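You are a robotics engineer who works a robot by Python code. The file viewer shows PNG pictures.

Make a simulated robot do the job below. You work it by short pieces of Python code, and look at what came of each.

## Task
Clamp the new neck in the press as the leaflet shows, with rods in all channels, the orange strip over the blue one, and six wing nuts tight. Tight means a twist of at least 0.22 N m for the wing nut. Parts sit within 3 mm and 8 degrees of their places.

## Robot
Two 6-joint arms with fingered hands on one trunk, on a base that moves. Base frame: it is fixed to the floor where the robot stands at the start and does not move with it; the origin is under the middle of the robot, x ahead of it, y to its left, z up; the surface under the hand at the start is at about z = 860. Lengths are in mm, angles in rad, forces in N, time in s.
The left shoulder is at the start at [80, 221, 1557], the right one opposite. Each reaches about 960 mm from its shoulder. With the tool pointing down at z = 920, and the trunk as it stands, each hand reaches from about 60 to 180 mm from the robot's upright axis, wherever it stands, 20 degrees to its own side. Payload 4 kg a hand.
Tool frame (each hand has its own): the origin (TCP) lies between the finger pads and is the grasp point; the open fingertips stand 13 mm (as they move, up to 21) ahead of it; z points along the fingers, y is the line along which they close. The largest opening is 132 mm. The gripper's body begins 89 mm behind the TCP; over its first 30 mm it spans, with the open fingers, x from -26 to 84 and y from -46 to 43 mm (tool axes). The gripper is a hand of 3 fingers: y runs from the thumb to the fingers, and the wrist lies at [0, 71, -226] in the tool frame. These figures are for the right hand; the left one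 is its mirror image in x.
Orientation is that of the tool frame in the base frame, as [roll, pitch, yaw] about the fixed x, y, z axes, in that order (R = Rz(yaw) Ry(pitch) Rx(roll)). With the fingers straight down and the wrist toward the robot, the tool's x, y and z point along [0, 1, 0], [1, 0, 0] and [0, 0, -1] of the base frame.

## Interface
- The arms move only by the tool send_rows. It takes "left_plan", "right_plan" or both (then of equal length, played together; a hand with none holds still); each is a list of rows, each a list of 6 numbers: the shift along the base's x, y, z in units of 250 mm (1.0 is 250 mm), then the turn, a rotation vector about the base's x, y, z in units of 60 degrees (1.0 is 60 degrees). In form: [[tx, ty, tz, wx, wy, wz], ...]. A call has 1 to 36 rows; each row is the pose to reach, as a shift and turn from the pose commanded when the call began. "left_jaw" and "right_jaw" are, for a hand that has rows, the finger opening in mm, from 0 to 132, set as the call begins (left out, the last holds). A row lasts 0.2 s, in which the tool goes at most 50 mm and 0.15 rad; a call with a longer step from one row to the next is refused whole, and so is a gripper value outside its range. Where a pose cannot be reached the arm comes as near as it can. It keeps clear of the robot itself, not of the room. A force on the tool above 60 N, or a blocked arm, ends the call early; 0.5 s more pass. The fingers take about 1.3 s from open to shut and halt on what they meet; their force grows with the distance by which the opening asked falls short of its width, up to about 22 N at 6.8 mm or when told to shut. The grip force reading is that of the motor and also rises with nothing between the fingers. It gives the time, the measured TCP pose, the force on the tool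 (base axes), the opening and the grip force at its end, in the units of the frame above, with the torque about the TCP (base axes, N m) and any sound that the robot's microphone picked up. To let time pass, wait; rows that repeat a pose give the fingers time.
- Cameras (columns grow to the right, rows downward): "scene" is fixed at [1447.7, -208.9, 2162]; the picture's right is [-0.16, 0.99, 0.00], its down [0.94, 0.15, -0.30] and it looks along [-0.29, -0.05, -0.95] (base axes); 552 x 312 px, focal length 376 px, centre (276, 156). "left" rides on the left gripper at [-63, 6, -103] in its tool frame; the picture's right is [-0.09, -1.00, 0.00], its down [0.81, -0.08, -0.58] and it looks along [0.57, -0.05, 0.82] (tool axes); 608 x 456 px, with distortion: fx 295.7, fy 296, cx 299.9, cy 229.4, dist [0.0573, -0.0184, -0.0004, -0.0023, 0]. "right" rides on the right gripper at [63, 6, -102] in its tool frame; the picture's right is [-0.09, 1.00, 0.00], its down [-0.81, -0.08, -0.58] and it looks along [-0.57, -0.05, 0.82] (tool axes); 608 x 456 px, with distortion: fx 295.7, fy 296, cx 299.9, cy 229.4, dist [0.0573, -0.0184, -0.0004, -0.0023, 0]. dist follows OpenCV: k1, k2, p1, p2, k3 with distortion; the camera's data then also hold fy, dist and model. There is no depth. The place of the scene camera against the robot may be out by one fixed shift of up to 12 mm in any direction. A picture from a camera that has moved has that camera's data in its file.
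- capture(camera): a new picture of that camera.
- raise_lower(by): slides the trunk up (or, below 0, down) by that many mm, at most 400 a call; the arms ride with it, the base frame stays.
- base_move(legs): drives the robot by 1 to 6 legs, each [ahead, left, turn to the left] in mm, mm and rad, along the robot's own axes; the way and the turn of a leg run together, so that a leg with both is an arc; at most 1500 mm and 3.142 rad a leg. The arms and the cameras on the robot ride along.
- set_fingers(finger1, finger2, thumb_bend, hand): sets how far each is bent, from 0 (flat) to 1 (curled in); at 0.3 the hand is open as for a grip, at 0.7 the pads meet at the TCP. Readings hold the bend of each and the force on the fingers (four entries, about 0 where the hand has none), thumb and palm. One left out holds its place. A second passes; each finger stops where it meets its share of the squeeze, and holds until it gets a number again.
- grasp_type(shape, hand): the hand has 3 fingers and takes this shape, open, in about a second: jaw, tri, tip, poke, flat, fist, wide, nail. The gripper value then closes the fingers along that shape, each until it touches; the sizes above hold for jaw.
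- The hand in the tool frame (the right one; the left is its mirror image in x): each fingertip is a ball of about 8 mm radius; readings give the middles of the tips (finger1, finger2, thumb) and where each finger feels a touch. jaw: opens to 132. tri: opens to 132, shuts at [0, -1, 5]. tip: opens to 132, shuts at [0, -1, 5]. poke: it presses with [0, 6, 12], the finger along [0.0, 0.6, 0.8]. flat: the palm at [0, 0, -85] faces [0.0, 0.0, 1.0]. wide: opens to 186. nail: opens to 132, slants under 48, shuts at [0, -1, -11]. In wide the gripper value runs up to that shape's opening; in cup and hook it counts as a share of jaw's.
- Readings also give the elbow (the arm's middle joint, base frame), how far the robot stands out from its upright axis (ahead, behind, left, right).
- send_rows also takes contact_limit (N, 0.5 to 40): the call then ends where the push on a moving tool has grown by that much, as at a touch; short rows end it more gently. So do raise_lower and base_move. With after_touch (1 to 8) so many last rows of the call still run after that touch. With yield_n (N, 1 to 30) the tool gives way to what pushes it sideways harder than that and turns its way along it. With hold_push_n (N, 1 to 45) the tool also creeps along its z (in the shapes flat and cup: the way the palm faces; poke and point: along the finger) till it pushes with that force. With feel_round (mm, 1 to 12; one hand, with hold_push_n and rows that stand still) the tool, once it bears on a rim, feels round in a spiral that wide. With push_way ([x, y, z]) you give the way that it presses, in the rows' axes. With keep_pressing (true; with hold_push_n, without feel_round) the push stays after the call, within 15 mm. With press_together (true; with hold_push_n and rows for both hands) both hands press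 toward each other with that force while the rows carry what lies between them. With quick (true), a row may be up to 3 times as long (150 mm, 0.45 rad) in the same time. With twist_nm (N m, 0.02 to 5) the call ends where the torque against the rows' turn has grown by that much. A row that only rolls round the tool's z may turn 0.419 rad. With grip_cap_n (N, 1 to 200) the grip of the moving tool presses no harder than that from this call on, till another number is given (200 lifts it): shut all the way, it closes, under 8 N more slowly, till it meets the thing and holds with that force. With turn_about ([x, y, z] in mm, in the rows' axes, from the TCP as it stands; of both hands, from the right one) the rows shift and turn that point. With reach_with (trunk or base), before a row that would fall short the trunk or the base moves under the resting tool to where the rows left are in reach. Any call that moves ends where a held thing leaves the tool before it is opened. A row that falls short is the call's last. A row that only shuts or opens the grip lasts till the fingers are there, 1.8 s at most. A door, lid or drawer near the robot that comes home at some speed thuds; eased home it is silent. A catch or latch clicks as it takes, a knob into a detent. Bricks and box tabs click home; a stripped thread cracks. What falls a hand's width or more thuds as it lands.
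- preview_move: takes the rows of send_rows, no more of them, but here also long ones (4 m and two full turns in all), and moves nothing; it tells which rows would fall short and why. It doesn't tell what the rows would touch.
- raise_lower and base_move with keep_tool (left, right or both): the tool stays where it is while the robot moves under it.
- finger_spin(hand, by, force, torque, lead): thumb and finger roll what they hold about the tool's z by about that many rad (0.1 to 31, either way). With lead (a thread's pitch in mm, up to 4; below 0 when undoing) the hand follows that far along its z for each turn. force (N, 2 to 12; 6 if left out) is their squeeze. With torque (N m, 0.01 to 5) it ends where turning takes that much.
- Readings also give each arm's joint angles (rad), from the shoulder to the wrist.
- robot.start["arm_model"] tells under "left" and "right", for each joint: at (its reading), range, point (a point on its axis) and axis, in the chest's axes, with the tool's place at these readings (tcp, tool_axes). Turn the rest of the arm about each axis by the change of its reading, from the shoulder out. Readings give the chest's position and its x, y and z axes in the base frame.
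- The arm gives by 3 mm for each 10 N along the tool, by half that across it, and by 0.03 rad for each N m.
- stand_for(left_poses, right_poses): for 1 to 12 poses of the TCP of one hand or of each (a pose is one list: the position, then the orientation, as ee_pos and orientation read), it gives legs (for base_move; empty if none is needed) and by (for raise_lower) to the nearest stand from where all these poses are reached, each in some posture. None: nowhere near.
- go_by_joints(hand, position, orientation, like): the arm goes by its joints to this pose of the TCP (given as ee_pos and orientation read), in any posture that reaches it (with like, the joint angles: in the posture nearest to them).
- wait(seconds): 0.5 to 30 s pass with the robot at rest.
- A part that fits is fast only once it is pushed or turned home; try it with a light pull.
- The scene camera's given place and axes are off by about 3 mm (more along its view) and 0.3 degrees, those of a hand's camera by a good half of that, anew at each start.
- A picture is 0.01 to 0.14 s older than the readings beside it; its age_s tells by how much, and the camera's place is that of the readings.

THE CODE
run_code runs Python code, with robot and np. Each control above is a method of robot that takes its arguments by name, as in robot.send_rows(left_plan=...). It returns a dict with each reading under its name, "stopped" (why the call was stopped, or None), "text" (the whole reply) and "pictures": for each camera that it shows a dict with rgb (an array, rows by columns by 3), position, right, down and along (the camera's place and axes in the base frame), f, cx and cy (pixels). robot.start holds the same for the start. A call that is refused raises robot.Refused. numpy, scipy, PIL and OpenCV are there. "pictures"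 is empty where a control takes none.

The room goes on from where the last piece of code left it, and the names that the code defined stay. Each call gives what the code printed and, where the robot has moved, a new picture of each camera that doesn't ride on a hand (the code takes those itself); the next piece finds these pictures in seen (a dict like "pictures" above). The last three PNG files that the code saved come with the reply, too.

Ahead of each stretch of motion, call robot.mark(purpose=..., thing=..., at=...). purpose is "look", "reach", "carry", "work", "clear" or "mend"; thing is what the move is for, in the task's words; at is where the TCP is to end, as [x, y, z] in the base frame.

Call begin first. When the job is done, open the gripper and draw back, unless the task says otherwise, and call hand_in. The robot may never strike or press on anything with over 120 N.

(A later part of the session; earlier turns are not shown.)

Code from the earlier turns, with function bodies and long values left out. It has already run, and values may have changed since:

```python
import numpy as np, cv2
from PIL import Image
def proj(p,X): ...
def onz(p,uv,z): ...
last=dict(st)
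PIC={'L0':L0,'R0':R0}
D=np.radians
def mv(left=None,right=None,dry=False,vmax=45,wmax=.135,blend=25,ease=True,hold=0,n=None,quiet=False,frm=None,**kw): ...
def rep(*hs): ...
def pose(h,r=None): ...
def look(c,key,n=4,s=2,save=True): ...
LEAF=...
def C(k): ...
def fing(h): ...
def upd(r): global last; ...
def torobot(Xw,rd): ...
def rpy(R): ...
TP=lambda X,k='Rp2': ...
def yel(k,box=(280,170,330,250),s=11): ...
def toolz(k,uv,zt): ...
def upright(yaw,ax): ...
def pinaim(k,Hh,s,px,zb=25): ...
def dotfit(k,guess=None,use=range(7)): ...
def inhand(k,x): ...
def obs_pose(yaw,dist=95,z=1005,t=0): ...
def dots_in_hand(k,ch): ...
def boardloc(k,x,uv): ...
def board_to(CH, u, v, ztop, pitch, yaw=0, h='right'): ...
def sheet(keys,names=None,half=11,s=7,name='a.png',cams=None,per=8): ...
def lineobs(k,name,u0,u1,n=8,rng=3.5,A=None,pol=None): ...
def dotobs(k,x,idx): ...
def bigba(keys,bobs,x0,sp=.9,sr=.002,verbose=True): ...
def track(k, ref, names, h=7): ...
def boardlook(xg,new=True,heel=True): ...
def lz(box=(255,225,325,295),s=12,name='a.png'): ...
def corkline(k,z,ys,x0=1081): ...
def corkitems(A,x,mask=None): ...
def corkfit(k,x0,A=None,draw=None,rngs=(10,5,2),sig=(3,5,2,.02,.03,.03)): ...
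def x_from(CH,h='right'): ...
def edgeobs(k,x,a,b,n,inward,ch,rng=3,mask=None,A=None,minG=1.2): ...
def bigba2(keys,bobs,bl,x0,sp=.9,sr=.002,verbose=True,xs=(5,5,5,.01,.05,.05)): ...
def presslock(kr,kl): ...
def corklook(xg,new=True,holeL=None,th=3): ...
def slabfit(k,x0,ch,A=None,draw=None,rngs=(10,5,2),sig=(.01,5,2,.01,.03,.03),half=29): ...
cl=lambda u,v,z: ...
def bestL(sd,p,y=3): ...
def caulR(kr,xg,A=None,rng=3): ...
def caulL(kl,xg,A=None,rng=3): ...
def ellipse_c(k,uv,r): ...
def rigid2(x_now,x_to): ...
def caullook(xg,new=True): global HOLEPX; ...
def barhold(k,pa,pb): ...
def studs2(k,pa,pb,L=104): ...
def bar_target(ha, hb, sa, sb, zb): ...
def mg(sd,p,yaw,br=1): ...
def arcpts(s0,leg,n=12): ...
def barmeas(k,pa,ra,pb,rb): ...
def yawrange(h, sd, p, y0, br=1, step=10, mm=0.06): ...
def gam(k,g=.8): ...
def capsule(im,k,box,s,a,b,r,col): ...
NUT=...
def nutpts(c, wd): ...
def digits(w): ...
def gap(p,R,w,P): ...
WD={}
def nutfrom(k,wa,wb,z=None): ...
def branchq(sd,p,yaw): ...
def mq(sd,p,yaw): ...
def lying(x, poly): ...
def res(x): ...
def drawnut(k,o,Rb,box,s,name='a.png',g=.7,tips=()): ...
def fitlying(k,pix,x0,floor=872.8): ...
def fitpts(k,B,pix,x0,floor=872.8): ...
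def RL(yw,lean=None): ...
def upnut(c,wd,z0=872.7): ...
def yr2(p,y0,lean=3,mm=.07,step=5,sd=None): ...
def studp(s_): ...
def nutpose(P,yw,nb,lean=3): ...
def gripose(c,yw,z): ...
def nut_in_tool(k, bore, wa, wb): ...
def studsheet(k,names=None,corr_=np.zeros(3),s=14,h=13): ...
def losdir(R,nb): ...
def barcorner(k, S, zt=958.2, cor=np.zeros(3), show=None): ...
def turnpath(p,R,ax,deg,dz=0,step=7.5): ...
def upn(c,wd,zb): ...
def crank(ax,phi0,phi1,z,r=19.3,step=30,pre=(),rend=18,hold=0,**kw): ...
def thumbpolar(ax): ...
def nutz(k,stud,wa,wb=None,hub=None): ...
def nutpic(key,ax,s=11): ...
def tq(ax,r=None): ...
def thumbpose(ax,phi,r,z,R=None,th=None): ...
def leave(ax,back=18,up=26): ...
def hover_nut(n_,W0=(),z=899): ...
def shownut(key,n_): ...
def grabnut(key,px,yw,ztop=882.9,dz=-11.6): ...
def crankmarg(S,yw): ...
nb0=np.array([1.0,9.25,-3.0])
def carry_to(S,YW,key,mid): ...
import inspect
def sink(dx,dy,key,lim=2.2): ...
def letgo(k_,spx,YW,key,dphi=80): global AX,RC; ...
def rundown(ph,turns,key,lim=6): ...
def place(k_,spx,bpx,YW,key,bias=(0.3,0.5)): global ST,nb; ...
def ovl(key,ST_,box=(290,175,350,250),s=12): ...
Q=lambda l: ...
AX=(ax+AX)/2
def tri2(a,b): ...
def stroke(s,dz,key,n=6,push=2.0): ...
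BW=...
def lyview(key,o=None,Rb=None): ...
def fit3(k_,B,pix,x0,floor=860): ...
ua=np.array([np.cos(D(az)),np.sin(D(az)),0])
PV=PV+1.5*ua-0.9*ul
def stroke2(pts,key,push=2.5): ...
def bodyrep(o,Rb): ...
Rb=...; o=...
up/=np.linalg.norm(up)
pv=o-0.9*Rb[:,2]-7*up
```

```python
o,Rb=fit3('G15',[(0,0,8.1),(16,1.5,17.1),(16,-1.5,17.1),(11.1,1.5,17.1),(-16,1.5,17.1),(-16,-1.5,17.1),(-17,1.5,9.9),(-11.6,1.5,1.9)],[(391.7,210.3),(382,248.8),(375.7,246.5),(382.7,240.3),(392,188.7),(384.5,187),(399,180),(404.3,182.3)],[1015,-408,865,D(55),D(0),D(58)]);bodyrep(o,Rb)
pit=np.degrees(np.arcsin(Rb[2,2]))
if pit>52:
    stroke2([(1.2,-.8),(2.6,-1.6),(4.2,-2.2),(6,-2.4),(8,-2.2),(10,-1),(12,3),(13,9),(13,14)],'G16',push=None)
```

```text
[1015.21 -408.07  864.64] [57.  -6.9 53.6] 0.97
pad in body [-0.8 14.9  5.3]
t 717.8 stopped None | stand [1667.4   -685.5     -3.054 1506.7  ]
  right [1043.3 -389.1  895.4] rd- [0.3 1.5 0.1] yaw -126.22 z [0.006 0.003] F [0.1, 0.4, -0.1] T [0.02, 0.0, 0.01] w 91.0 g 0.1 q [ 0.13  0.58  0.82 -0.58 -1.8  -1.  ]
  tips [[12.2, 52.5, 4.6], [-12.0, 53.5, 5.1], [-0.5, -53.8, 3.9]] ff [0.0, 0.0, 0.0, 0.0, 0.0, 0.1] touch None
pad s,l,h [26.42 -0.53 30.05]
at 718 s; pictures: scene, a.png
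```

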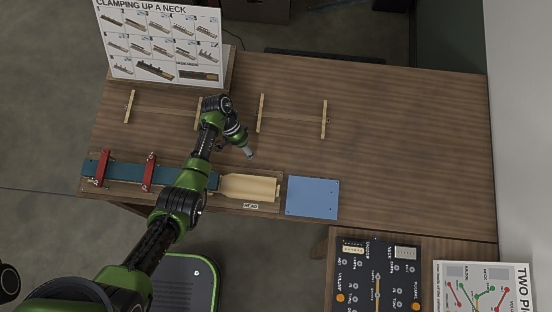

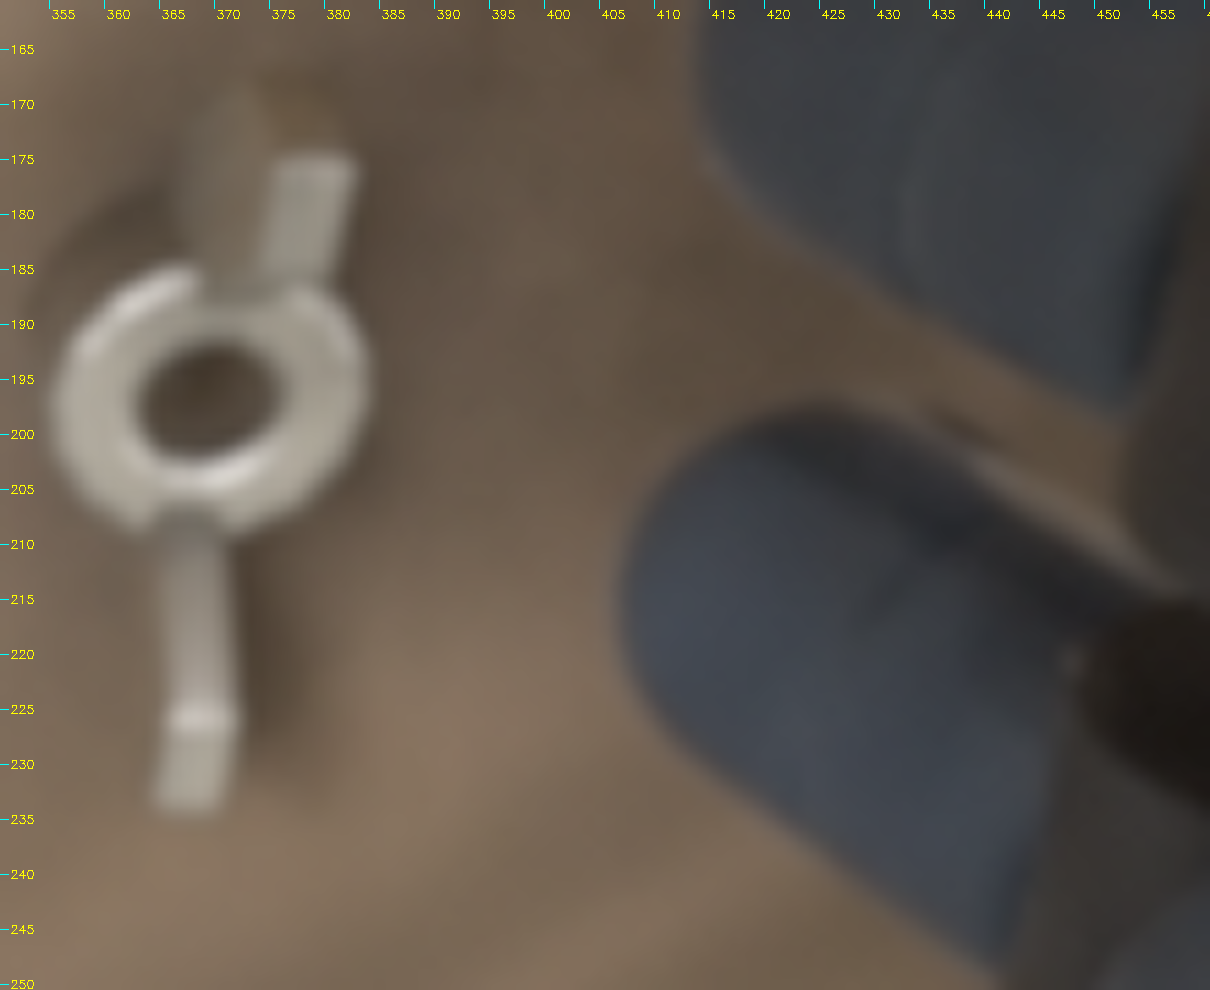

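```python
A=C('G16');c=onz(A,(369.5,197),869);w=onz(A,(378.5,180),878)-onz(A,(368,230),878);wd=np.degrees(np.arctan2(w[1],w[0]))%360;print(c,wd,np.linalg.norm(w))
NUT['F']=(c[0],c[1],0);WD['F']=wd%180
h_=gripose(NUT['F'],WD['F']+180,885);print(h_[0])
robot.mark(purpose='reach',thing='wing nut',at=[float(h_[0][0]),float(h_[0][1]),859])
p,R=pose('right')
mv(right=[(p+[-4,-4,8],RL(243,1)),(h_[0]+[0,0,16],RL(WD['F']+165,4)),h_],right_jaw=27,hold=1,blend=12);fing('right')
look('right','G17',save=False);print('pred',proj(C('G17'),[c[0],c[1],869]).round(1))
drawnut('G17',*upnut(NUT['F'],WD['F'],860),(230,140,400,280),7,tips=[(t_,8) for t_ in last['right_fingertips']]);
```

```text
[1014.45069346 -408.88811069  869.        ] 316.33470585872044 26.886206576459745
[1007.21683844 -401.98366708  885.        ]
  plan right n 14 minmarg 0.22 maxdq 0.11 elbowz 1164 err 0.0 q end [ 0.1   0.33  1.18 -0.62 -0.97 -2.18] elbow [1411. -470. 1164.]
  >> ["right joints allow a turn about the tool's z of: [1.571, -0.524]"]
t 720.9 stopped None | stand [1667.6   -685.5     -3.054 1506.7  ]
  right [1006.9 -401.8  886. ] rd- [-0.3  0.7  0.4] yaw -43.75 z [-0.063  0.055] F [0.1, 0.2, 0.3] T [0.0, -0.02, -0.02] w 26.4 g 0.0 q [ 0.1   0.33  1.17 -0.61 -0.97 -2.18]
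  tips [[12.2, 21.4, -11.1], [-11.9, 21.2, -10.1], [-0.2, -22.3, -12.3]] ff [0.0, 0.0, 0.1, 0.0, 0.0, 0.0] touch None
pred [326.1 188.7]
at 721 s; pictures: scene, a.png
```

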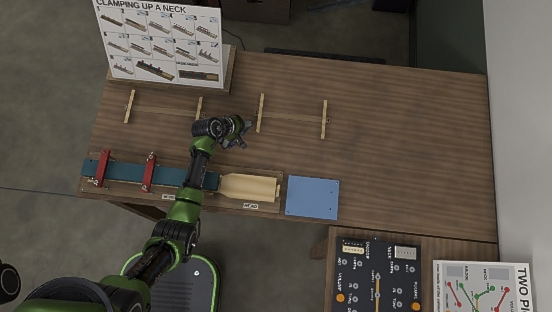

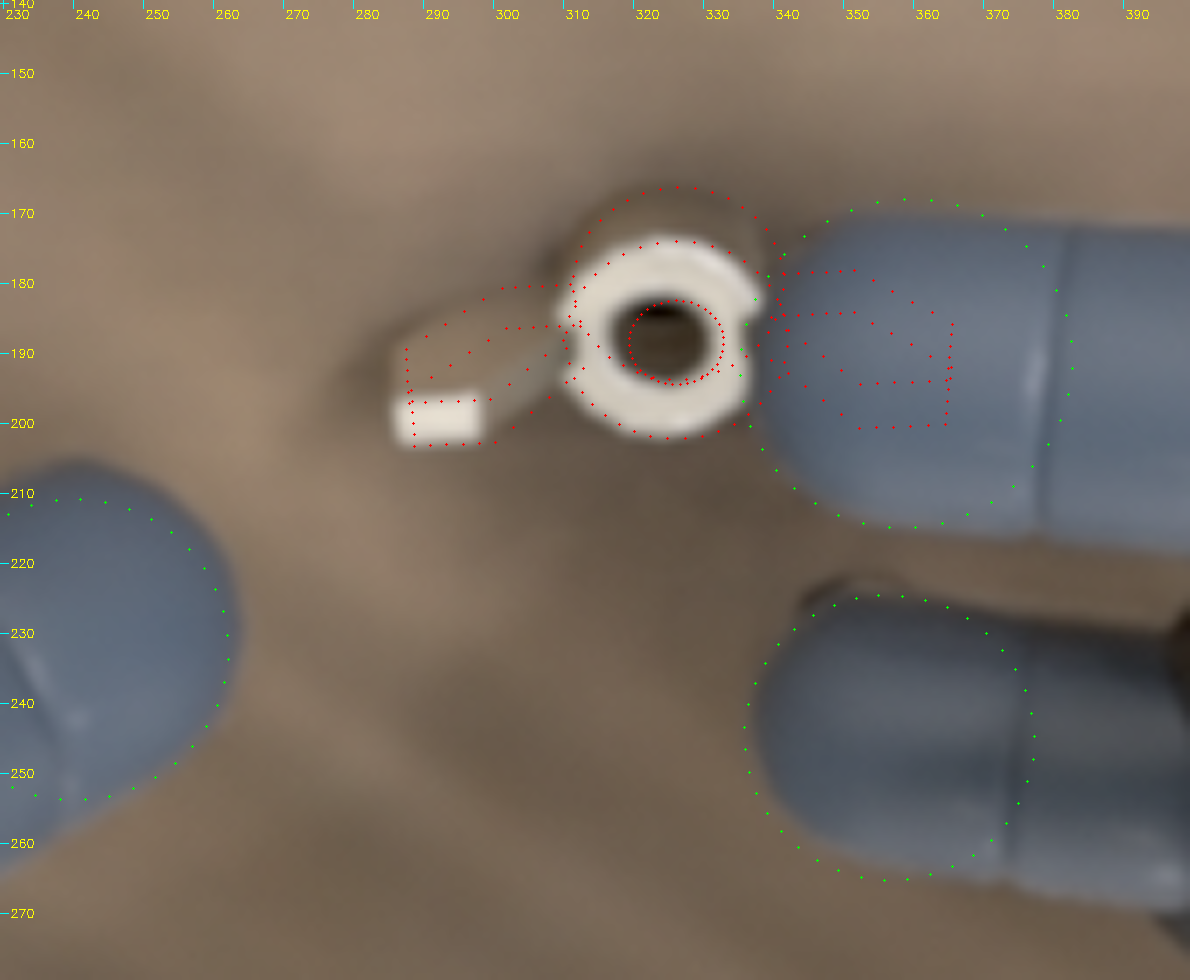

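```python
grabnut('G17',(324.2,188.3),WD['F']+180-0.5,ztop=869,dz=-12.2)
```

```text
nut [1014.  -408.1  869. ]
  >> ["right joints allow a turn about the tool's z of: [1.222, -0.524]", "stopped in row 8 (right hand): the force on the tool changed by as much as was asked; the commanded pose now lies on the row's line, as far along as the tool got"]
t 723.3 stopped stopped in row 8 (right hand): the force on the tool changed by as much as was asked; the commanded pose now lies on the row's line, as far along as the tool got | stand [1667.5   -685.5     -3.054 1506.7  ]
  right [1006.6 -400.8  858.9] rd- [-0.6  0.4 -0.3] yaw -43.67 z [-0.063  0.063] F [0.3, 0.4, -0.1] T [0.04, 0.05, 0.02] w 26.8 g 0.1 q [ 0.1   0.35  1.06 -0.66 -0.9  -2.11]
  tips [[11.9, 21.6, -10.8], [-12.3, 20.9, -11.0], [-0.2, -22.3, -12.3]] ff [0.0, 0.4, 0.1, 0.0, 0.1, 0.2] touch None
  >> ["right joints allow a turn about the tool's z of: [1.222, -0.524]"]
t 724.4 stopped None | stand [1667.7   -685.6     -3.054 1506.7  ]
  right [1006.5 -400.8  858.7] rd- [-0.4  0.4 -0.5] yaw -43.68 z [-0.065  0.064] F [0.3, -0.6, 0.2] T [-0.04, 0.04, -0.02] w 15.0 g 6.1 q [ 0.1   0.36  1.06 -0.67 -0.9  -2.11]
  tips [[12.0, 16.3, -11.0], [-12.1, 15.6, -11.1], [0.5, -15.3, -13.0]] ff [2.3, 2.1, 0.0, 0.1, 3.7, 0.0] touch [[6.2, 12.0, -10.1], [-6.8, 12.4, -9.5], [-0.1, -8.6, -12.5]]
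at 724 s; pictures: scene, a.png
```

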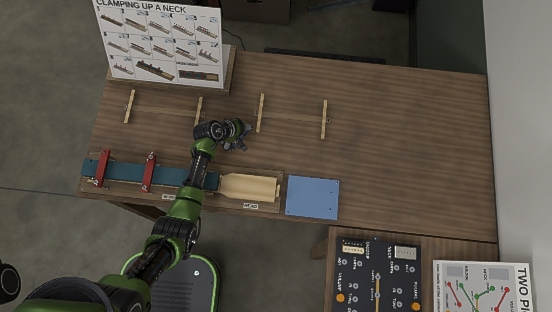

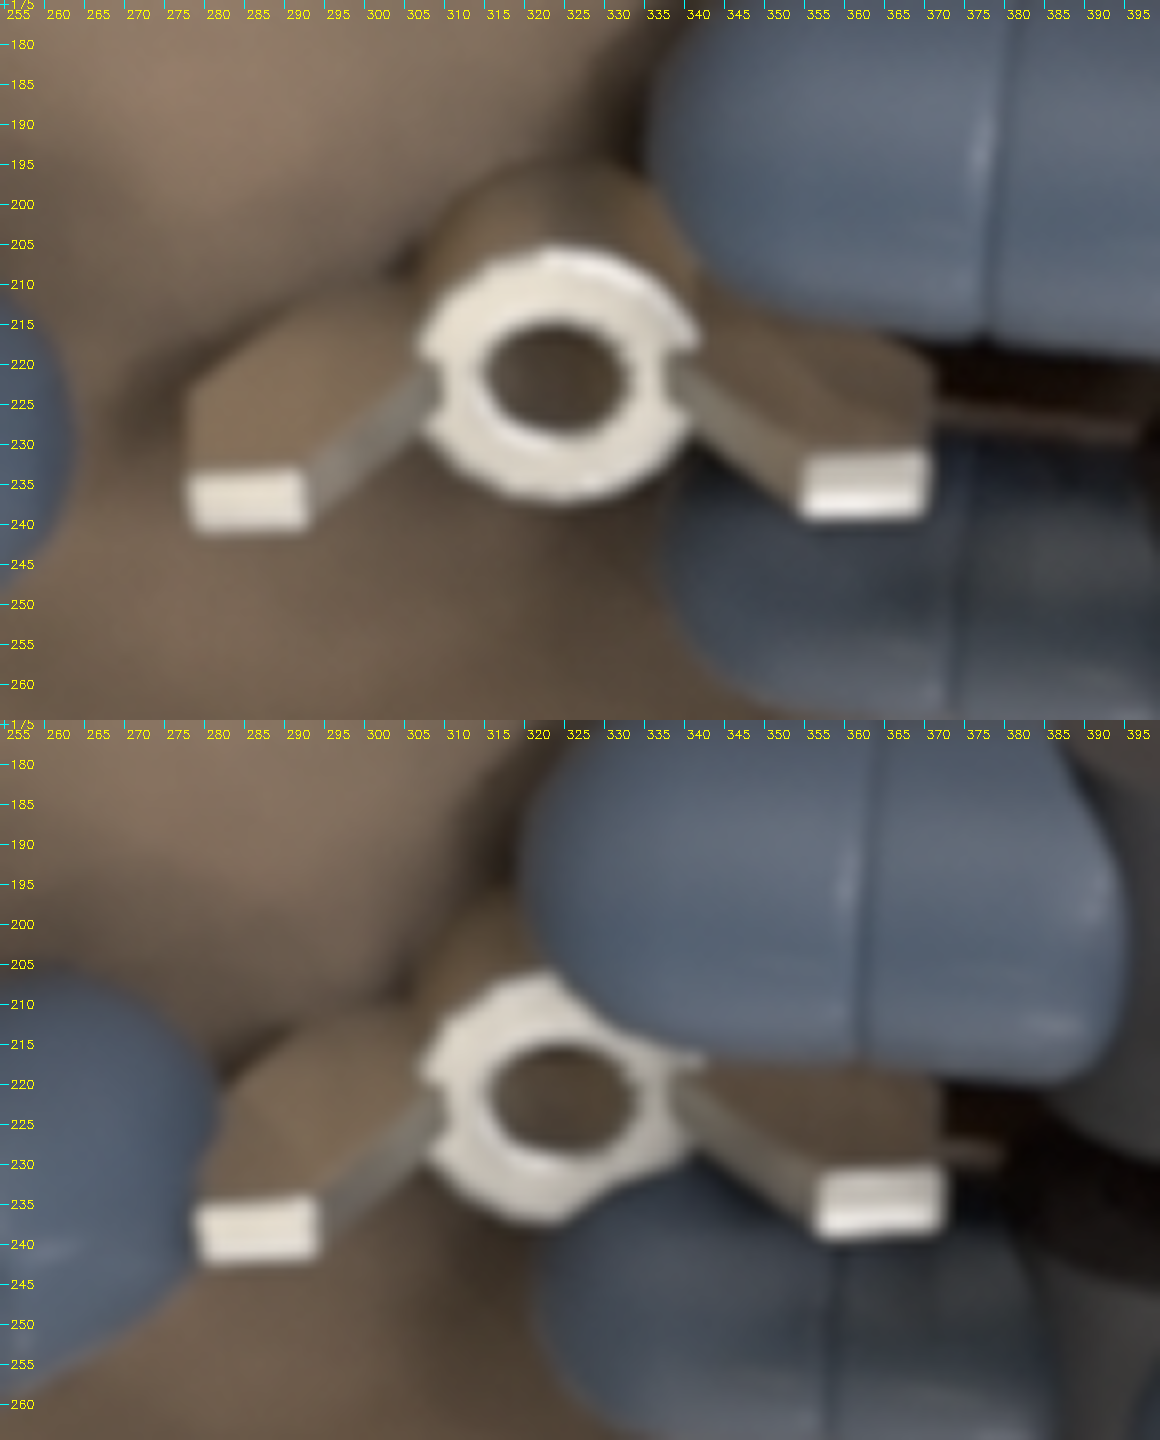

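```python
robot.mark(purpose='carry',thing='wing nut',at=list(map(float,nutpose(studp('st-160f')-[0,0,10],316,nb0,1.5)[0])))
r=upd(robot.raise_lower(by=75));rep('right');fing('right')
if last['right_width']>12.5:
    carry_to('st-160f',316,'F10',[(np.array([1065,-570,1003.]),RL(316,2.5))])
```

```text
t 726.0 stopped None | stand [1667.8   -684.1     -3.054 1583.   ]
  right [1006.4 -400.4  933.2] rd- [-0.7  0.4 -0.6] yaw -43.75 z [-0.064  0.062] F [0.0, 0.0, -0.3] T [-0.01, 0.01, 0.03] w 14.4 g 5.5 q [ 0.1   0.36  1.06 -0.67 -0.9  -2.1 ]
  tips [[12.0, 15.7, -11.9], [-12.1, 15.6, -11.1], [0.5, -15.3, -13.0]] ff [2.5, 2.6, 0.1, 0.1, 4.0, 0.1] touch [[5.6, 12.6, -9.7], [-7.1, 12.5, -10.4], [-0.2, -7.7, -12.7]]
  plan right n 14 minmarg 0.42 maxdq 0.11 elbowz 1228 err 0.0 q end [-0.76  0.45  1.09 -0.72 -1.58 -1.52] elbow [1437. -620. 1262.]
  >> ["right joints allow a turn about the tool's z of: [4.712, -1.396]"]
t 730.1 stopped None | stand [1668.3   -686.3     -3.054 1582.9  ]
  right [1157.7 -823.4  991. ] rd- [ 0.3  0.2 -0.5] yaw -44.16 z [-0.022  0.021] F [0.3, 0.2, 0.1] T [-0.03, -0.01, 0.0] w 13.9 g 5.8 q [-0.76  0.45  1.09 -0.73 -1.58 -1.52]
  tips [[12.0, 15.7, -11.9], [-12.1, 15.6, -11.1], [0.5, -15.3, -13.0]] ff [2.3, 2.5, 0.1, 0.1, 3.7, 0.1] touch [[5.9, 11.7, -10.0], [-6.6, 12.1, -10.7], [0.4, -8.6, -13.0]]
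st-160f [297.2 187.8]
at 730 s; pictures: scene, b.png, a.png
```

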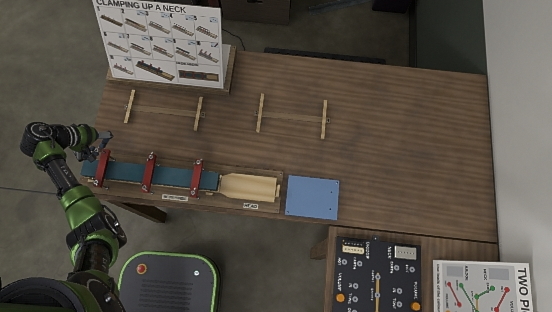

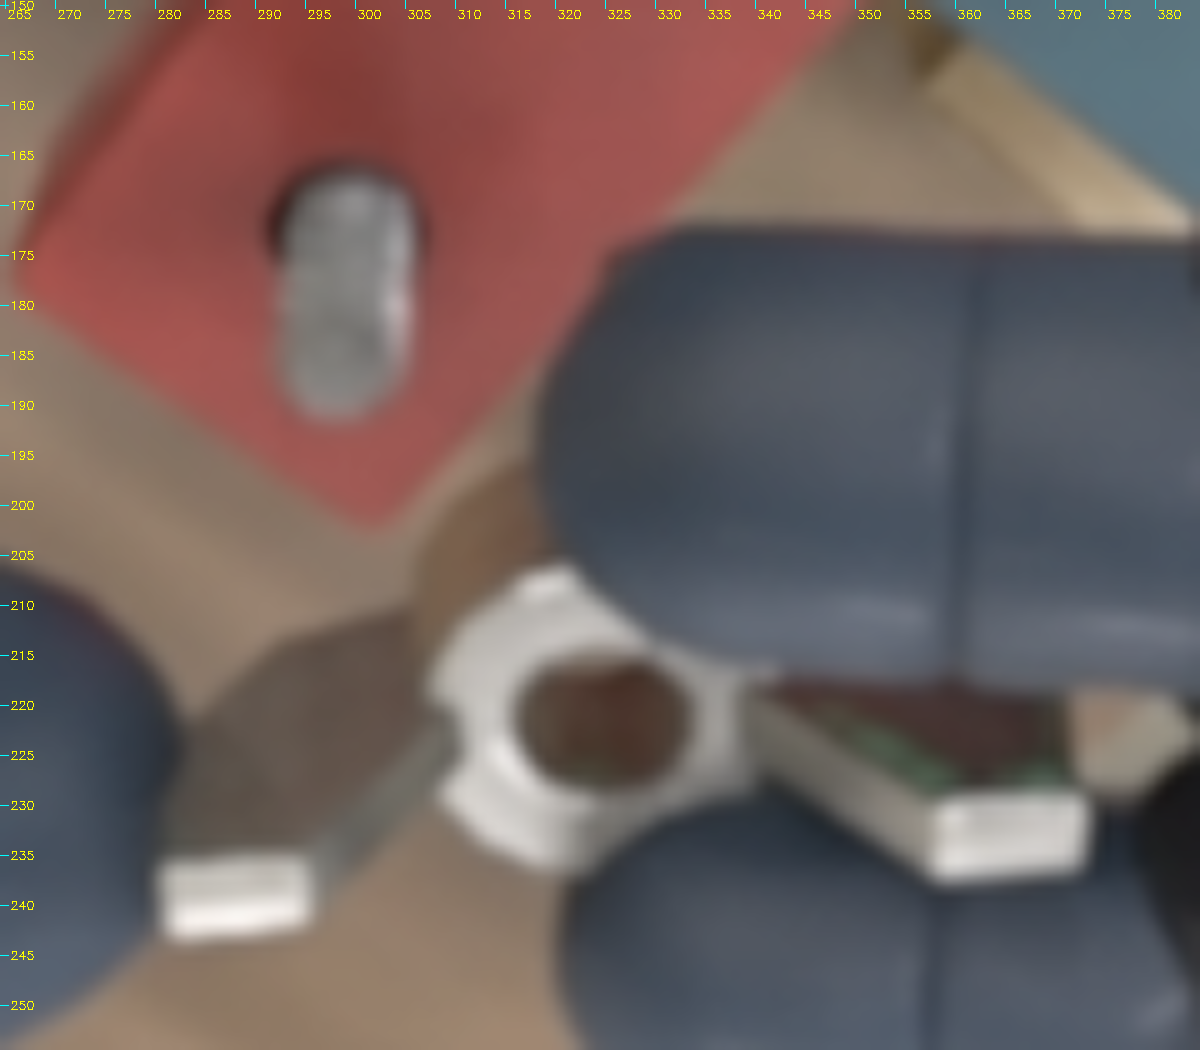

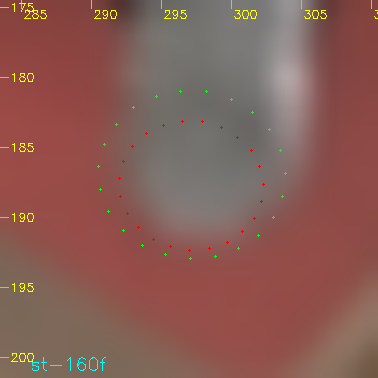

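```python
place('F10',(298.2,187.2),(324.8,221.3),316,'F11',bias=(0.55,0.35))
```

```text
stud [1157.8  -821.53  973.7 ] nb [ 0.43  9.18 -2.  ]
  >> ["right joints allow a turn about the tool's z of: [4.712, -1.222]"]
base [-1.22  0.86  5.  ]
  >> ["right joints allow a turn about the tool's z of: [1.047, -1.222]", "stopped in row 12 (right hand): the force on the tool changed by as much as was asked; the commanded pose now lies on the row's line, as far along as the tool got"]
t 734.4 stopped stopped in row 12 (right hand): the force on the tool changed by as much as was asked; the commanded pose now lies on the row's line, as far along as the tool got | stand [1667.8   -686.4     -3.054 1582.9  ]
  right [1150.3 -815.8  962. ] rd- [-0.4  0.3 -0.5] yaw -44.17 z [-0.022  0.02 ] F [0.3, 2.0, -1.1] T [0.03, -0.03, 0.0] w 14.0 g 6.3 q [-0.74  0.47  0.98 -0.73 -1.5  -1.47]
  tips [[12.0, 15.7, -11.9], [-11.9, 13.9, -11.1], [-0.5, -16.3, -12.5]] ff [3.8, 3.4, 0.0, 0.1, 4.3, 0.1] touch [[5.5, 11.1, -7.8], [-5.8, 11.1, -8.4], [-0.4, -8.8, -12.7]]
base [-0.62 -0.42 -9.94]
at 734 s; pictures: scene, b.png
```

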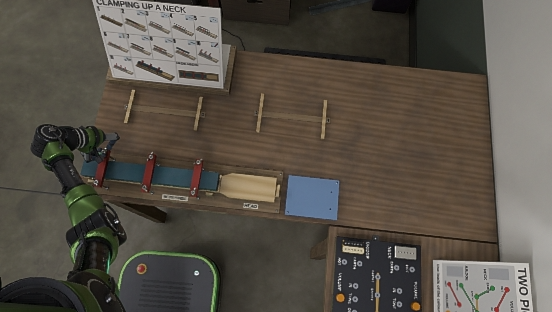

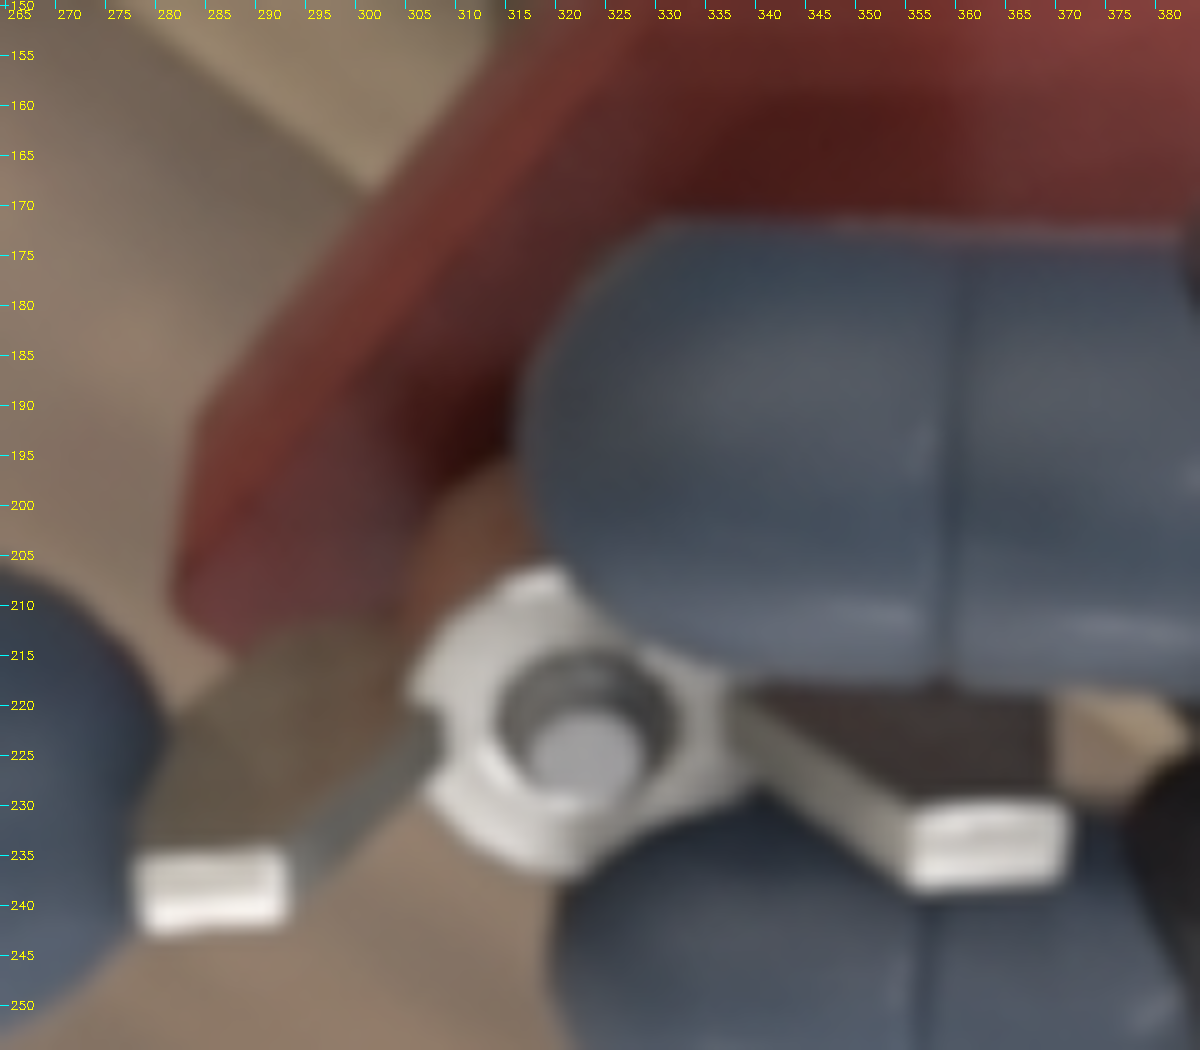

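```python
letgo('F11',(323.2,225.3),316,'F12')
```

```text
[1156.6  -822.13  973.7 ] [1157.8  -821.53  973.7 ]
  >> ["right joints allow a turn about the tool's z of: [4.712, -1.222]"]
  >> ["right joints allow a turn about the tool's z of: [1.396, -1.396]"]
t 737.7 stopped None | stand [1668.2   -686.5     -3.054 1582.9  ]
  right [1182.4 -870.9  997.1] rd- [ 0.5 -0.5  0.4] yaw -43.87 z [0.005 0.001] F [0.3, -0.2, 0.6] T [0.0, -0.03, 0.0] w 90.0 g 0.1 q [-0.84  0.52  1.   -0.69 -1.61 -1.45]
  tips [[12.0, 52.8, 5.5], [-11.9, 52.8, 4.6], [0.1, -54.2, 4.3]] ff [0.1, 0.0, 0.1, 0.0, 0.0, 0.0] touch None
[177.06411514 157.79606257]
at 738 s; pictures: scene, b.png
```

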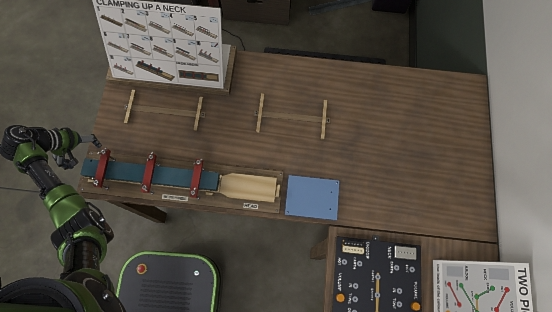

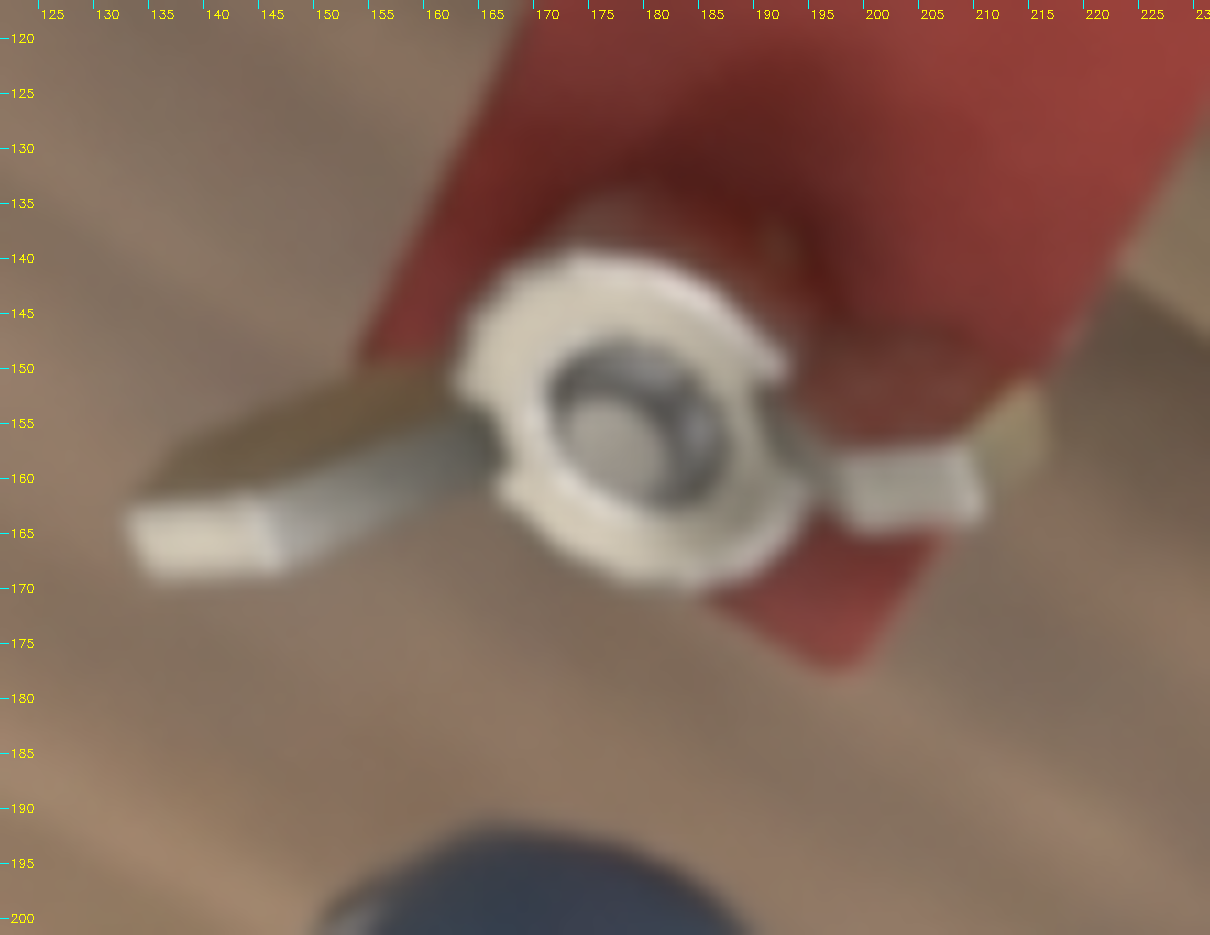

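```python
ax,bz,wd=nutz('F12',(176.7,157.2),(140,165.7),(204,161),(179.2,155))
print(thumbpolar(ax),AX)
AX=ax.copy()
rundown(216,3.4,'F13')
```

```text
F12 axis [1156.74 -821.89  973.7 ] base z 962.06 dir 135.7 [-0.1 -0.6 -0.8 -0.4 -0.5 -0. ]
(np.float64(220.5), np.float64(17.5), np.float64(992.7)) [1156.59854455 -822.13182501  973.7       ]
t 753.4 stopped None | stand [1667.9   -686.2     -3.055 1582.9  ]
  right [1200.8 -843.5  979. ] rd- [0.1 0.5 0.4] yaw -43.67 z [ 0.005 -0.   ] F [-2.3, 0.6, 0.0] T [0.0, -0.02, 0.01] w 90.2 g 0.0 q [-0.83  0.42  1.12 -0.69 -1.62 -1.46]
  tips [[12.0, 52.8, 5.5], [-11.9, 52.8, 4.6], [-0.1, -55.0, 4.4]] ff [0.0, 0.0, 0.0, 0.0, 2.5, 0.0] touch [None, None, [-0.8, -48.3, 4.3]]
(np.float64(75.3), np.float64(16.8), np.float64(974.4)) -0.013
[199.64378688 240.0606526 ]
at 753 s; pictures: scene, b.png
```

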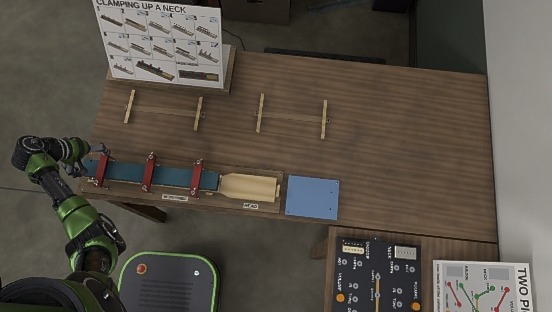

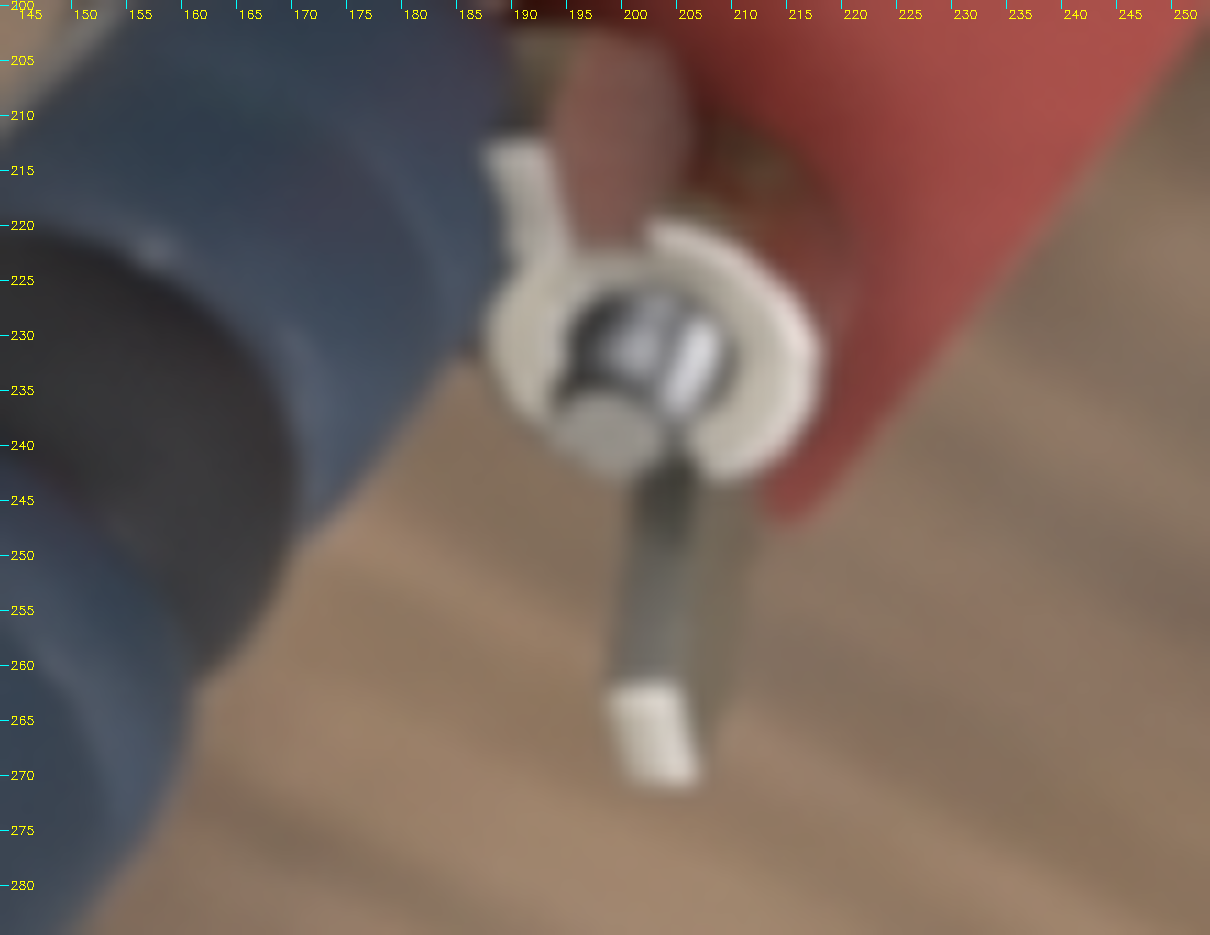

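```python
ax,bz,wd=nutz('F13',(198.5,238.7),(203,266.3),None,(202.7,231.3))
import os;print(sorted(os.listdir('.'))[:80]);print(list(PIC.keys())[:40])
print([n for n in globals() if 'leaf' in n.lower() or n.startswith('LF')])
```

```text
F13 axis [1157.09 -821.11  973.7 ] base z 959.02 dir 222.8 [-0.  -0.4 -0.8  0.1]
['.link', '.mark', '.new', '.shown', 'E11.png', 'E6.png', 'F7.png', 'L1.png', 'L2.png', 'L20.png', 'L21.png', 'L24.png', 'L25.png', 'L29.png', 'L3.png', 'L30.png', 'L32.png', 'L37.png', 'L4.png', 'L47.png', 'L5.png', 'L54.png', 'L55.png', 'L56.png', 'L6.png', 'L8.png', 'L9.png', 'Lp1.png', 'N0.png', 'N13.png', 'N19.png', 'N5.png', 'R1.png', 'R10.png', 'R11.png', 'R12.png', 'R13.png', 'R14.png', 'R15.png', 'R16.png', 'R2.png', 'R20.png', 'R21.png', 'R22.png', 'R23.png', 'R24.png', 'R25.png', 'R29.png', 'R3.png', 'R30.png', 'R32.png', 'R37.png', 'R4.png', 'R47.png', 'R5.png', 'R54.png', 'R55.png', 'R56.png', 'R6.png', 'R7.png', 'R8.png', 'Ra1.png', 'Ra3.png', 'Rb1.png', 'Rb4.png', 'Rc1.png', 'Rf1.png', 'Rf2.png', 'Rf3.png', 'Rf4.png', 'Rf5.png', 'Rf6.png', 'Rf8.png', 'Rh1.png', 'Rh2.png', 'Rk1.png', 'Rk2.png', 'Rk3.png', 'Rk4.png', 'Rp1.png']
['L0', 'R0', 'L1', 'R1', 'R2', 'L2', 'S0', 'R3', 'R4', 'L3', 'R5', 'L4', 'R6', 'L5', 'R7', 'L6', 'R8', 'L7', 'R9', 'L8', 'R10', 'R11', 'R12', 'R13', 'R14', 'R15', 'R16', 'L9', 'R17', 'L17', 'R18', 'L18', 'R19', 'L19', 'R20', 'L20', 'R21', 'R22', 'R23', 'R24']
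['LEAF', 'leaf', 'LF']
at 753 s; pictures: none, as the robot has not moved
```

```python
print(sorted(os.listdir('.'))[80:])
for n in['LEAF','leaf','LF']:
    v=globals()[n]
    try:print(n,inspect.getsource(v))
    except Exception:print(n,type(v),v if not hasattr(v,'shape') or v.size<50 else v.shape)
```

```text
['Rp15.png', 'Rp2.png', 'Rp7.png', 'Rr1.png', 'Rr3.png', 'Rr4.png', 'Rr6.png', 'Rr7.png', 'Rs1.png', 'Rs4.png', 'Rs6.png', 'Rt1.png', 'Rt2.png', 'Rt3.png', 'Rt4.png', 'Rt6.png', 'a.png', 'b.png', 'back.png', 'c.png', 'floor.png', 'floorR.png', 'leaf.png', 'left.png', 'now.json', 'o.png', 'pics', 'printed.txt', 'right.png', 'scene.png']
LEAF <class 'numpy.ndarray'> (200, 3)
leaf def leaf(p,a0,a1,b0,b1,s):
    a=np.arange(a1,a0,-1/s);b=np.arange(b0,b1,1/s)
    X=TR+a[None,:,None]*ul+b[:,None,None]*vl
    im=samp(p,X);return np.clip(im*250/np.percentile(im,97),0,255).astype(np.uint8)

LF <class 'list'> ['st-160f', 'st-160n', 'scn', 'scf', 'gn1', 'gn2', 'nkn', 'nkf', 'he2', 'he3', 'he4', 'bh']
at 753 s; pictures: none, as the robot has not moved
```

```python
im=Image.open('leaf.png');print(im.size);im.save('a.png')
LC=LEAF.mean(0);print(LC);out=[]
for kk in PIC:
    try:
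        A=PIC[kk];uv=proj(A,LC);d=np.linalg.norm(LC-A['position'])
        if np.all(np.isfinite(uv)) and 60<uv[0]<548 and 40<uv[1]<416 and (LC-A['position'])@A['along']>0:out.append((round(d),kk,tuple(uv.round())))
    except Exception as e:pass
print(sorted(out)[:20])
```

```text
(1500, 950)
[ 775.5 -700.  1046. ]
[(425, 'R5', (np.float64(394.0), np.float64(199.0))), (610, 'R6', (np.float64(173.0), np.float64(317.0))), (1392, 'S0', (np.float64(165.0), np.float64(47.0)))]
at 753 s; pictures: a.png
```

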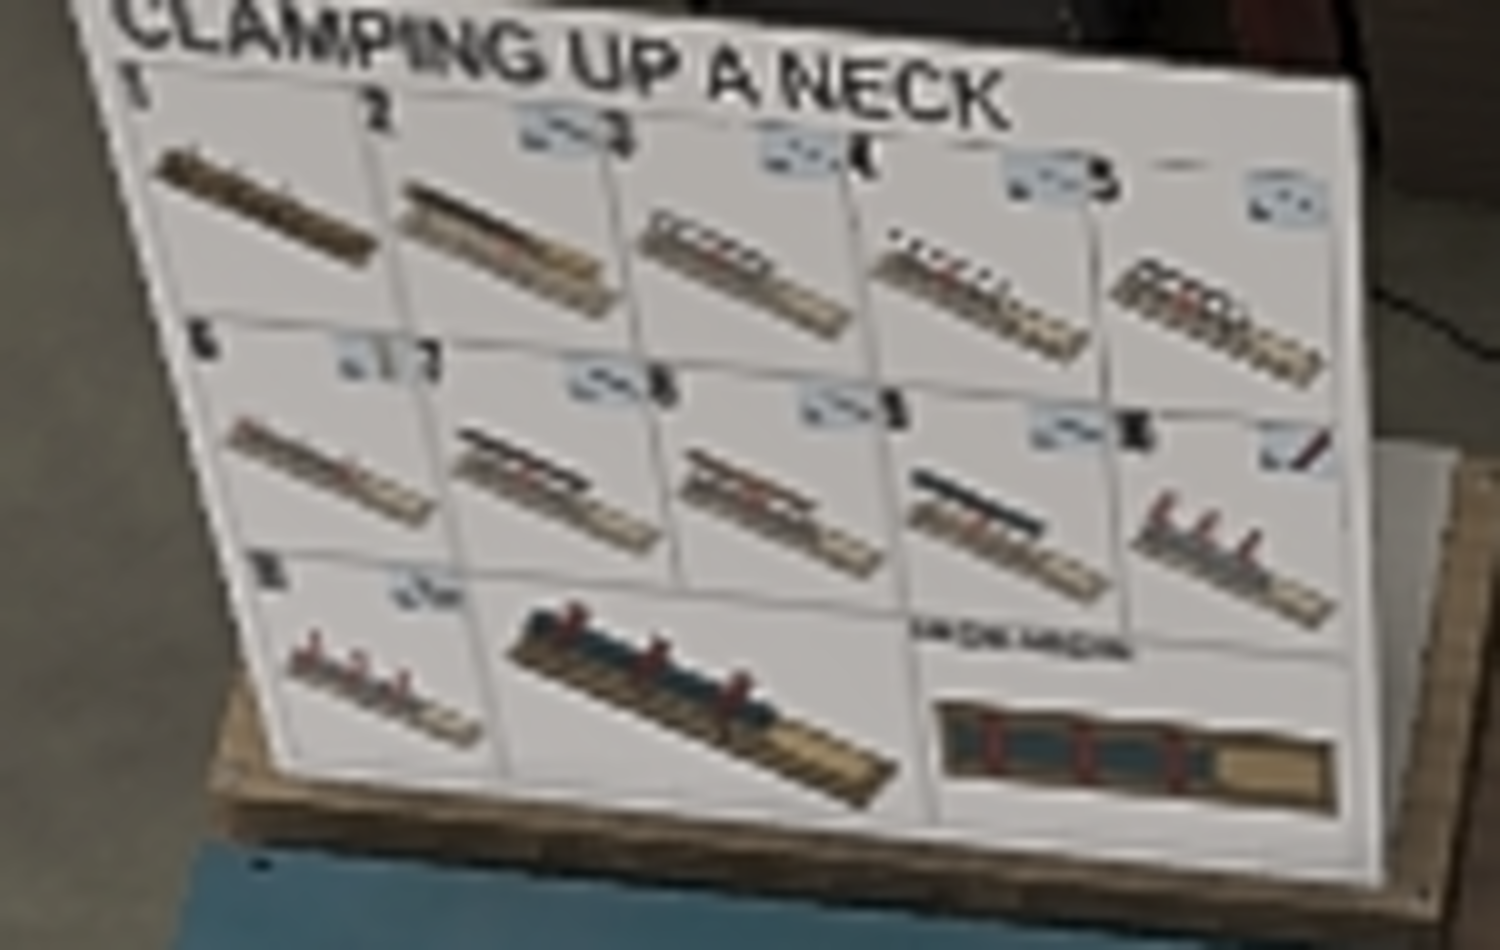

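```python
AX=np.array([1156.9,-821.5,973.7])
r=crank(AX,72,72-540,975.5,r=16.8,step=24,rend=16.8,contact_limit=7)
print(thumbpolar(AX),tq(AX));nutpic('F14',AX)
```

```text
t 758.8 stopped stopped in row 17 (right hand): the force on the tool changed by as much as was asked; the commanded pose now lies on the row's line, as far along as the tool got | stand [1667.4   -685.8     -3.055 1582.4  ]
  right [1199.6 -844.   981.6] rd- [-0.2 -0.2  1. ] yaw -43.46 z [-0.001 -0.002] F [-3.8, 3.5, 0.0] T [0.04, 0.02, 0.01] w 89.1 g 0.1 q [-0.84  0.42  1.13 -0.7  -1.62 -1.47]
  tips [[12.0, 52.8, 5.5], [-11.9, 52.8, 4.6], [-0.1, -55.0, 4.4]] ff [0.0, 0.1, 0.0, 0.0, 5.6, 0.0] touch [None, None, [-0.1, -47.0, 4.1]]
  >> ["stopped in row 17 (right hand): the force on the tool changed by as much as was asked; the commanded pose now lies on the row's line, as far along as the tool got"]
(np.float64(79.8), np.float64(15.5), np.float64(977.2)) 0.074
[200.94247978 233.18684165]
at 759 s; pictures: scene, b.png
```

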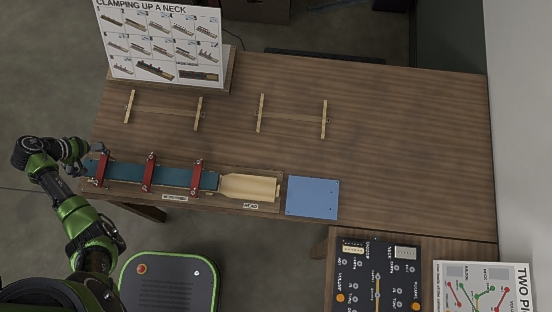

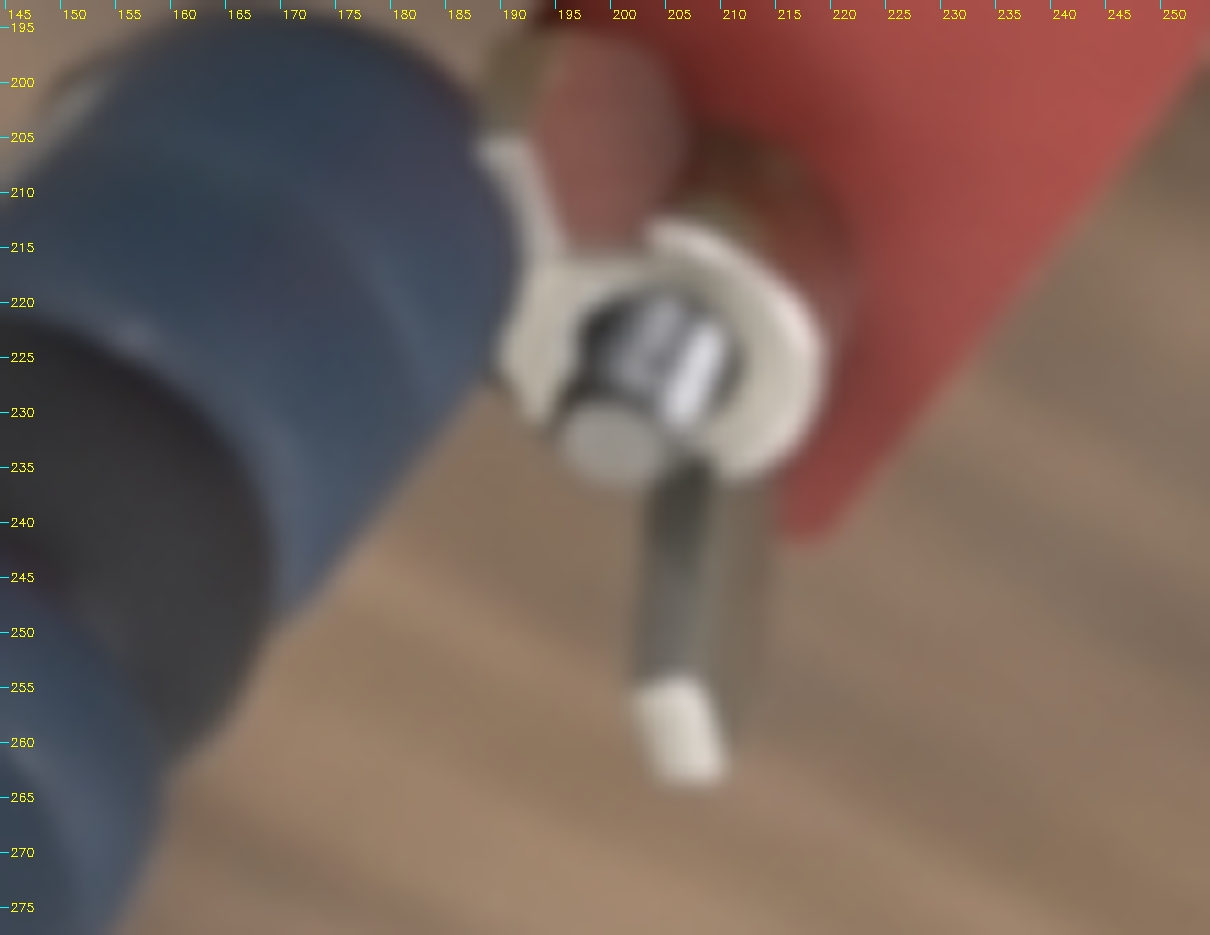

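```python
ax,bz,wd=nutz('F14',(200.3,232.8),(206.2,259),None,(204.5,225.2))
AX=ax.copy();print(thumbpolar(AX))
p,R=pose('right')
pre=[thumbpose(AX,80,16.2,975,R)[0],thumbpose(AX,76,16.4,973.5,R)[0]]
r=crank(AX,76,76-60,973.3,r=16.4,step=6,pre=pre,rend=16.4,contact_limit=10)
print(thumbpolar(AX),tq(AX));nutpic('F15',AX)
```

```text
F14 axis [1156.9  -821.17  973.7 ] base z 958.42 dir 225.3 [-0.  -0.  -0.5 -0.2]
(np.float64(79.5), np.float64(15.2), np.float64(977.2))
t 761.9 stopped None | stand [1668.1   -685.3     -3.054 1582.9  ]
  right [1215.6 -854.   977. ] rd- [ 0.3 -0.5 -0.4] yaw -43.82 z [-0.002  0.003] F [-0.9, 5.8, 0.5] T [0.05, -0.01, -0.25] w 82.5 g 0.0 q [-0.87  0.42  1.11 -0.69 -1.64 -1.43]
  tips [[12.0, 52.8, 5.5], [-11.9, 52.8, 4.6], [-0.1, -47.1, 4.1]] ff [0.1, 0.0, 0.1, 0.0, 5.7, 0.0] touch [None, None, [-4.8, -53.4, 8.7]]
(np.float64(359.3), np.float64(24.6), np.float64(973.1)) 0.061
[159.88714166 248.8608205 ]
at 762 s; pictures: scene, b.png
```

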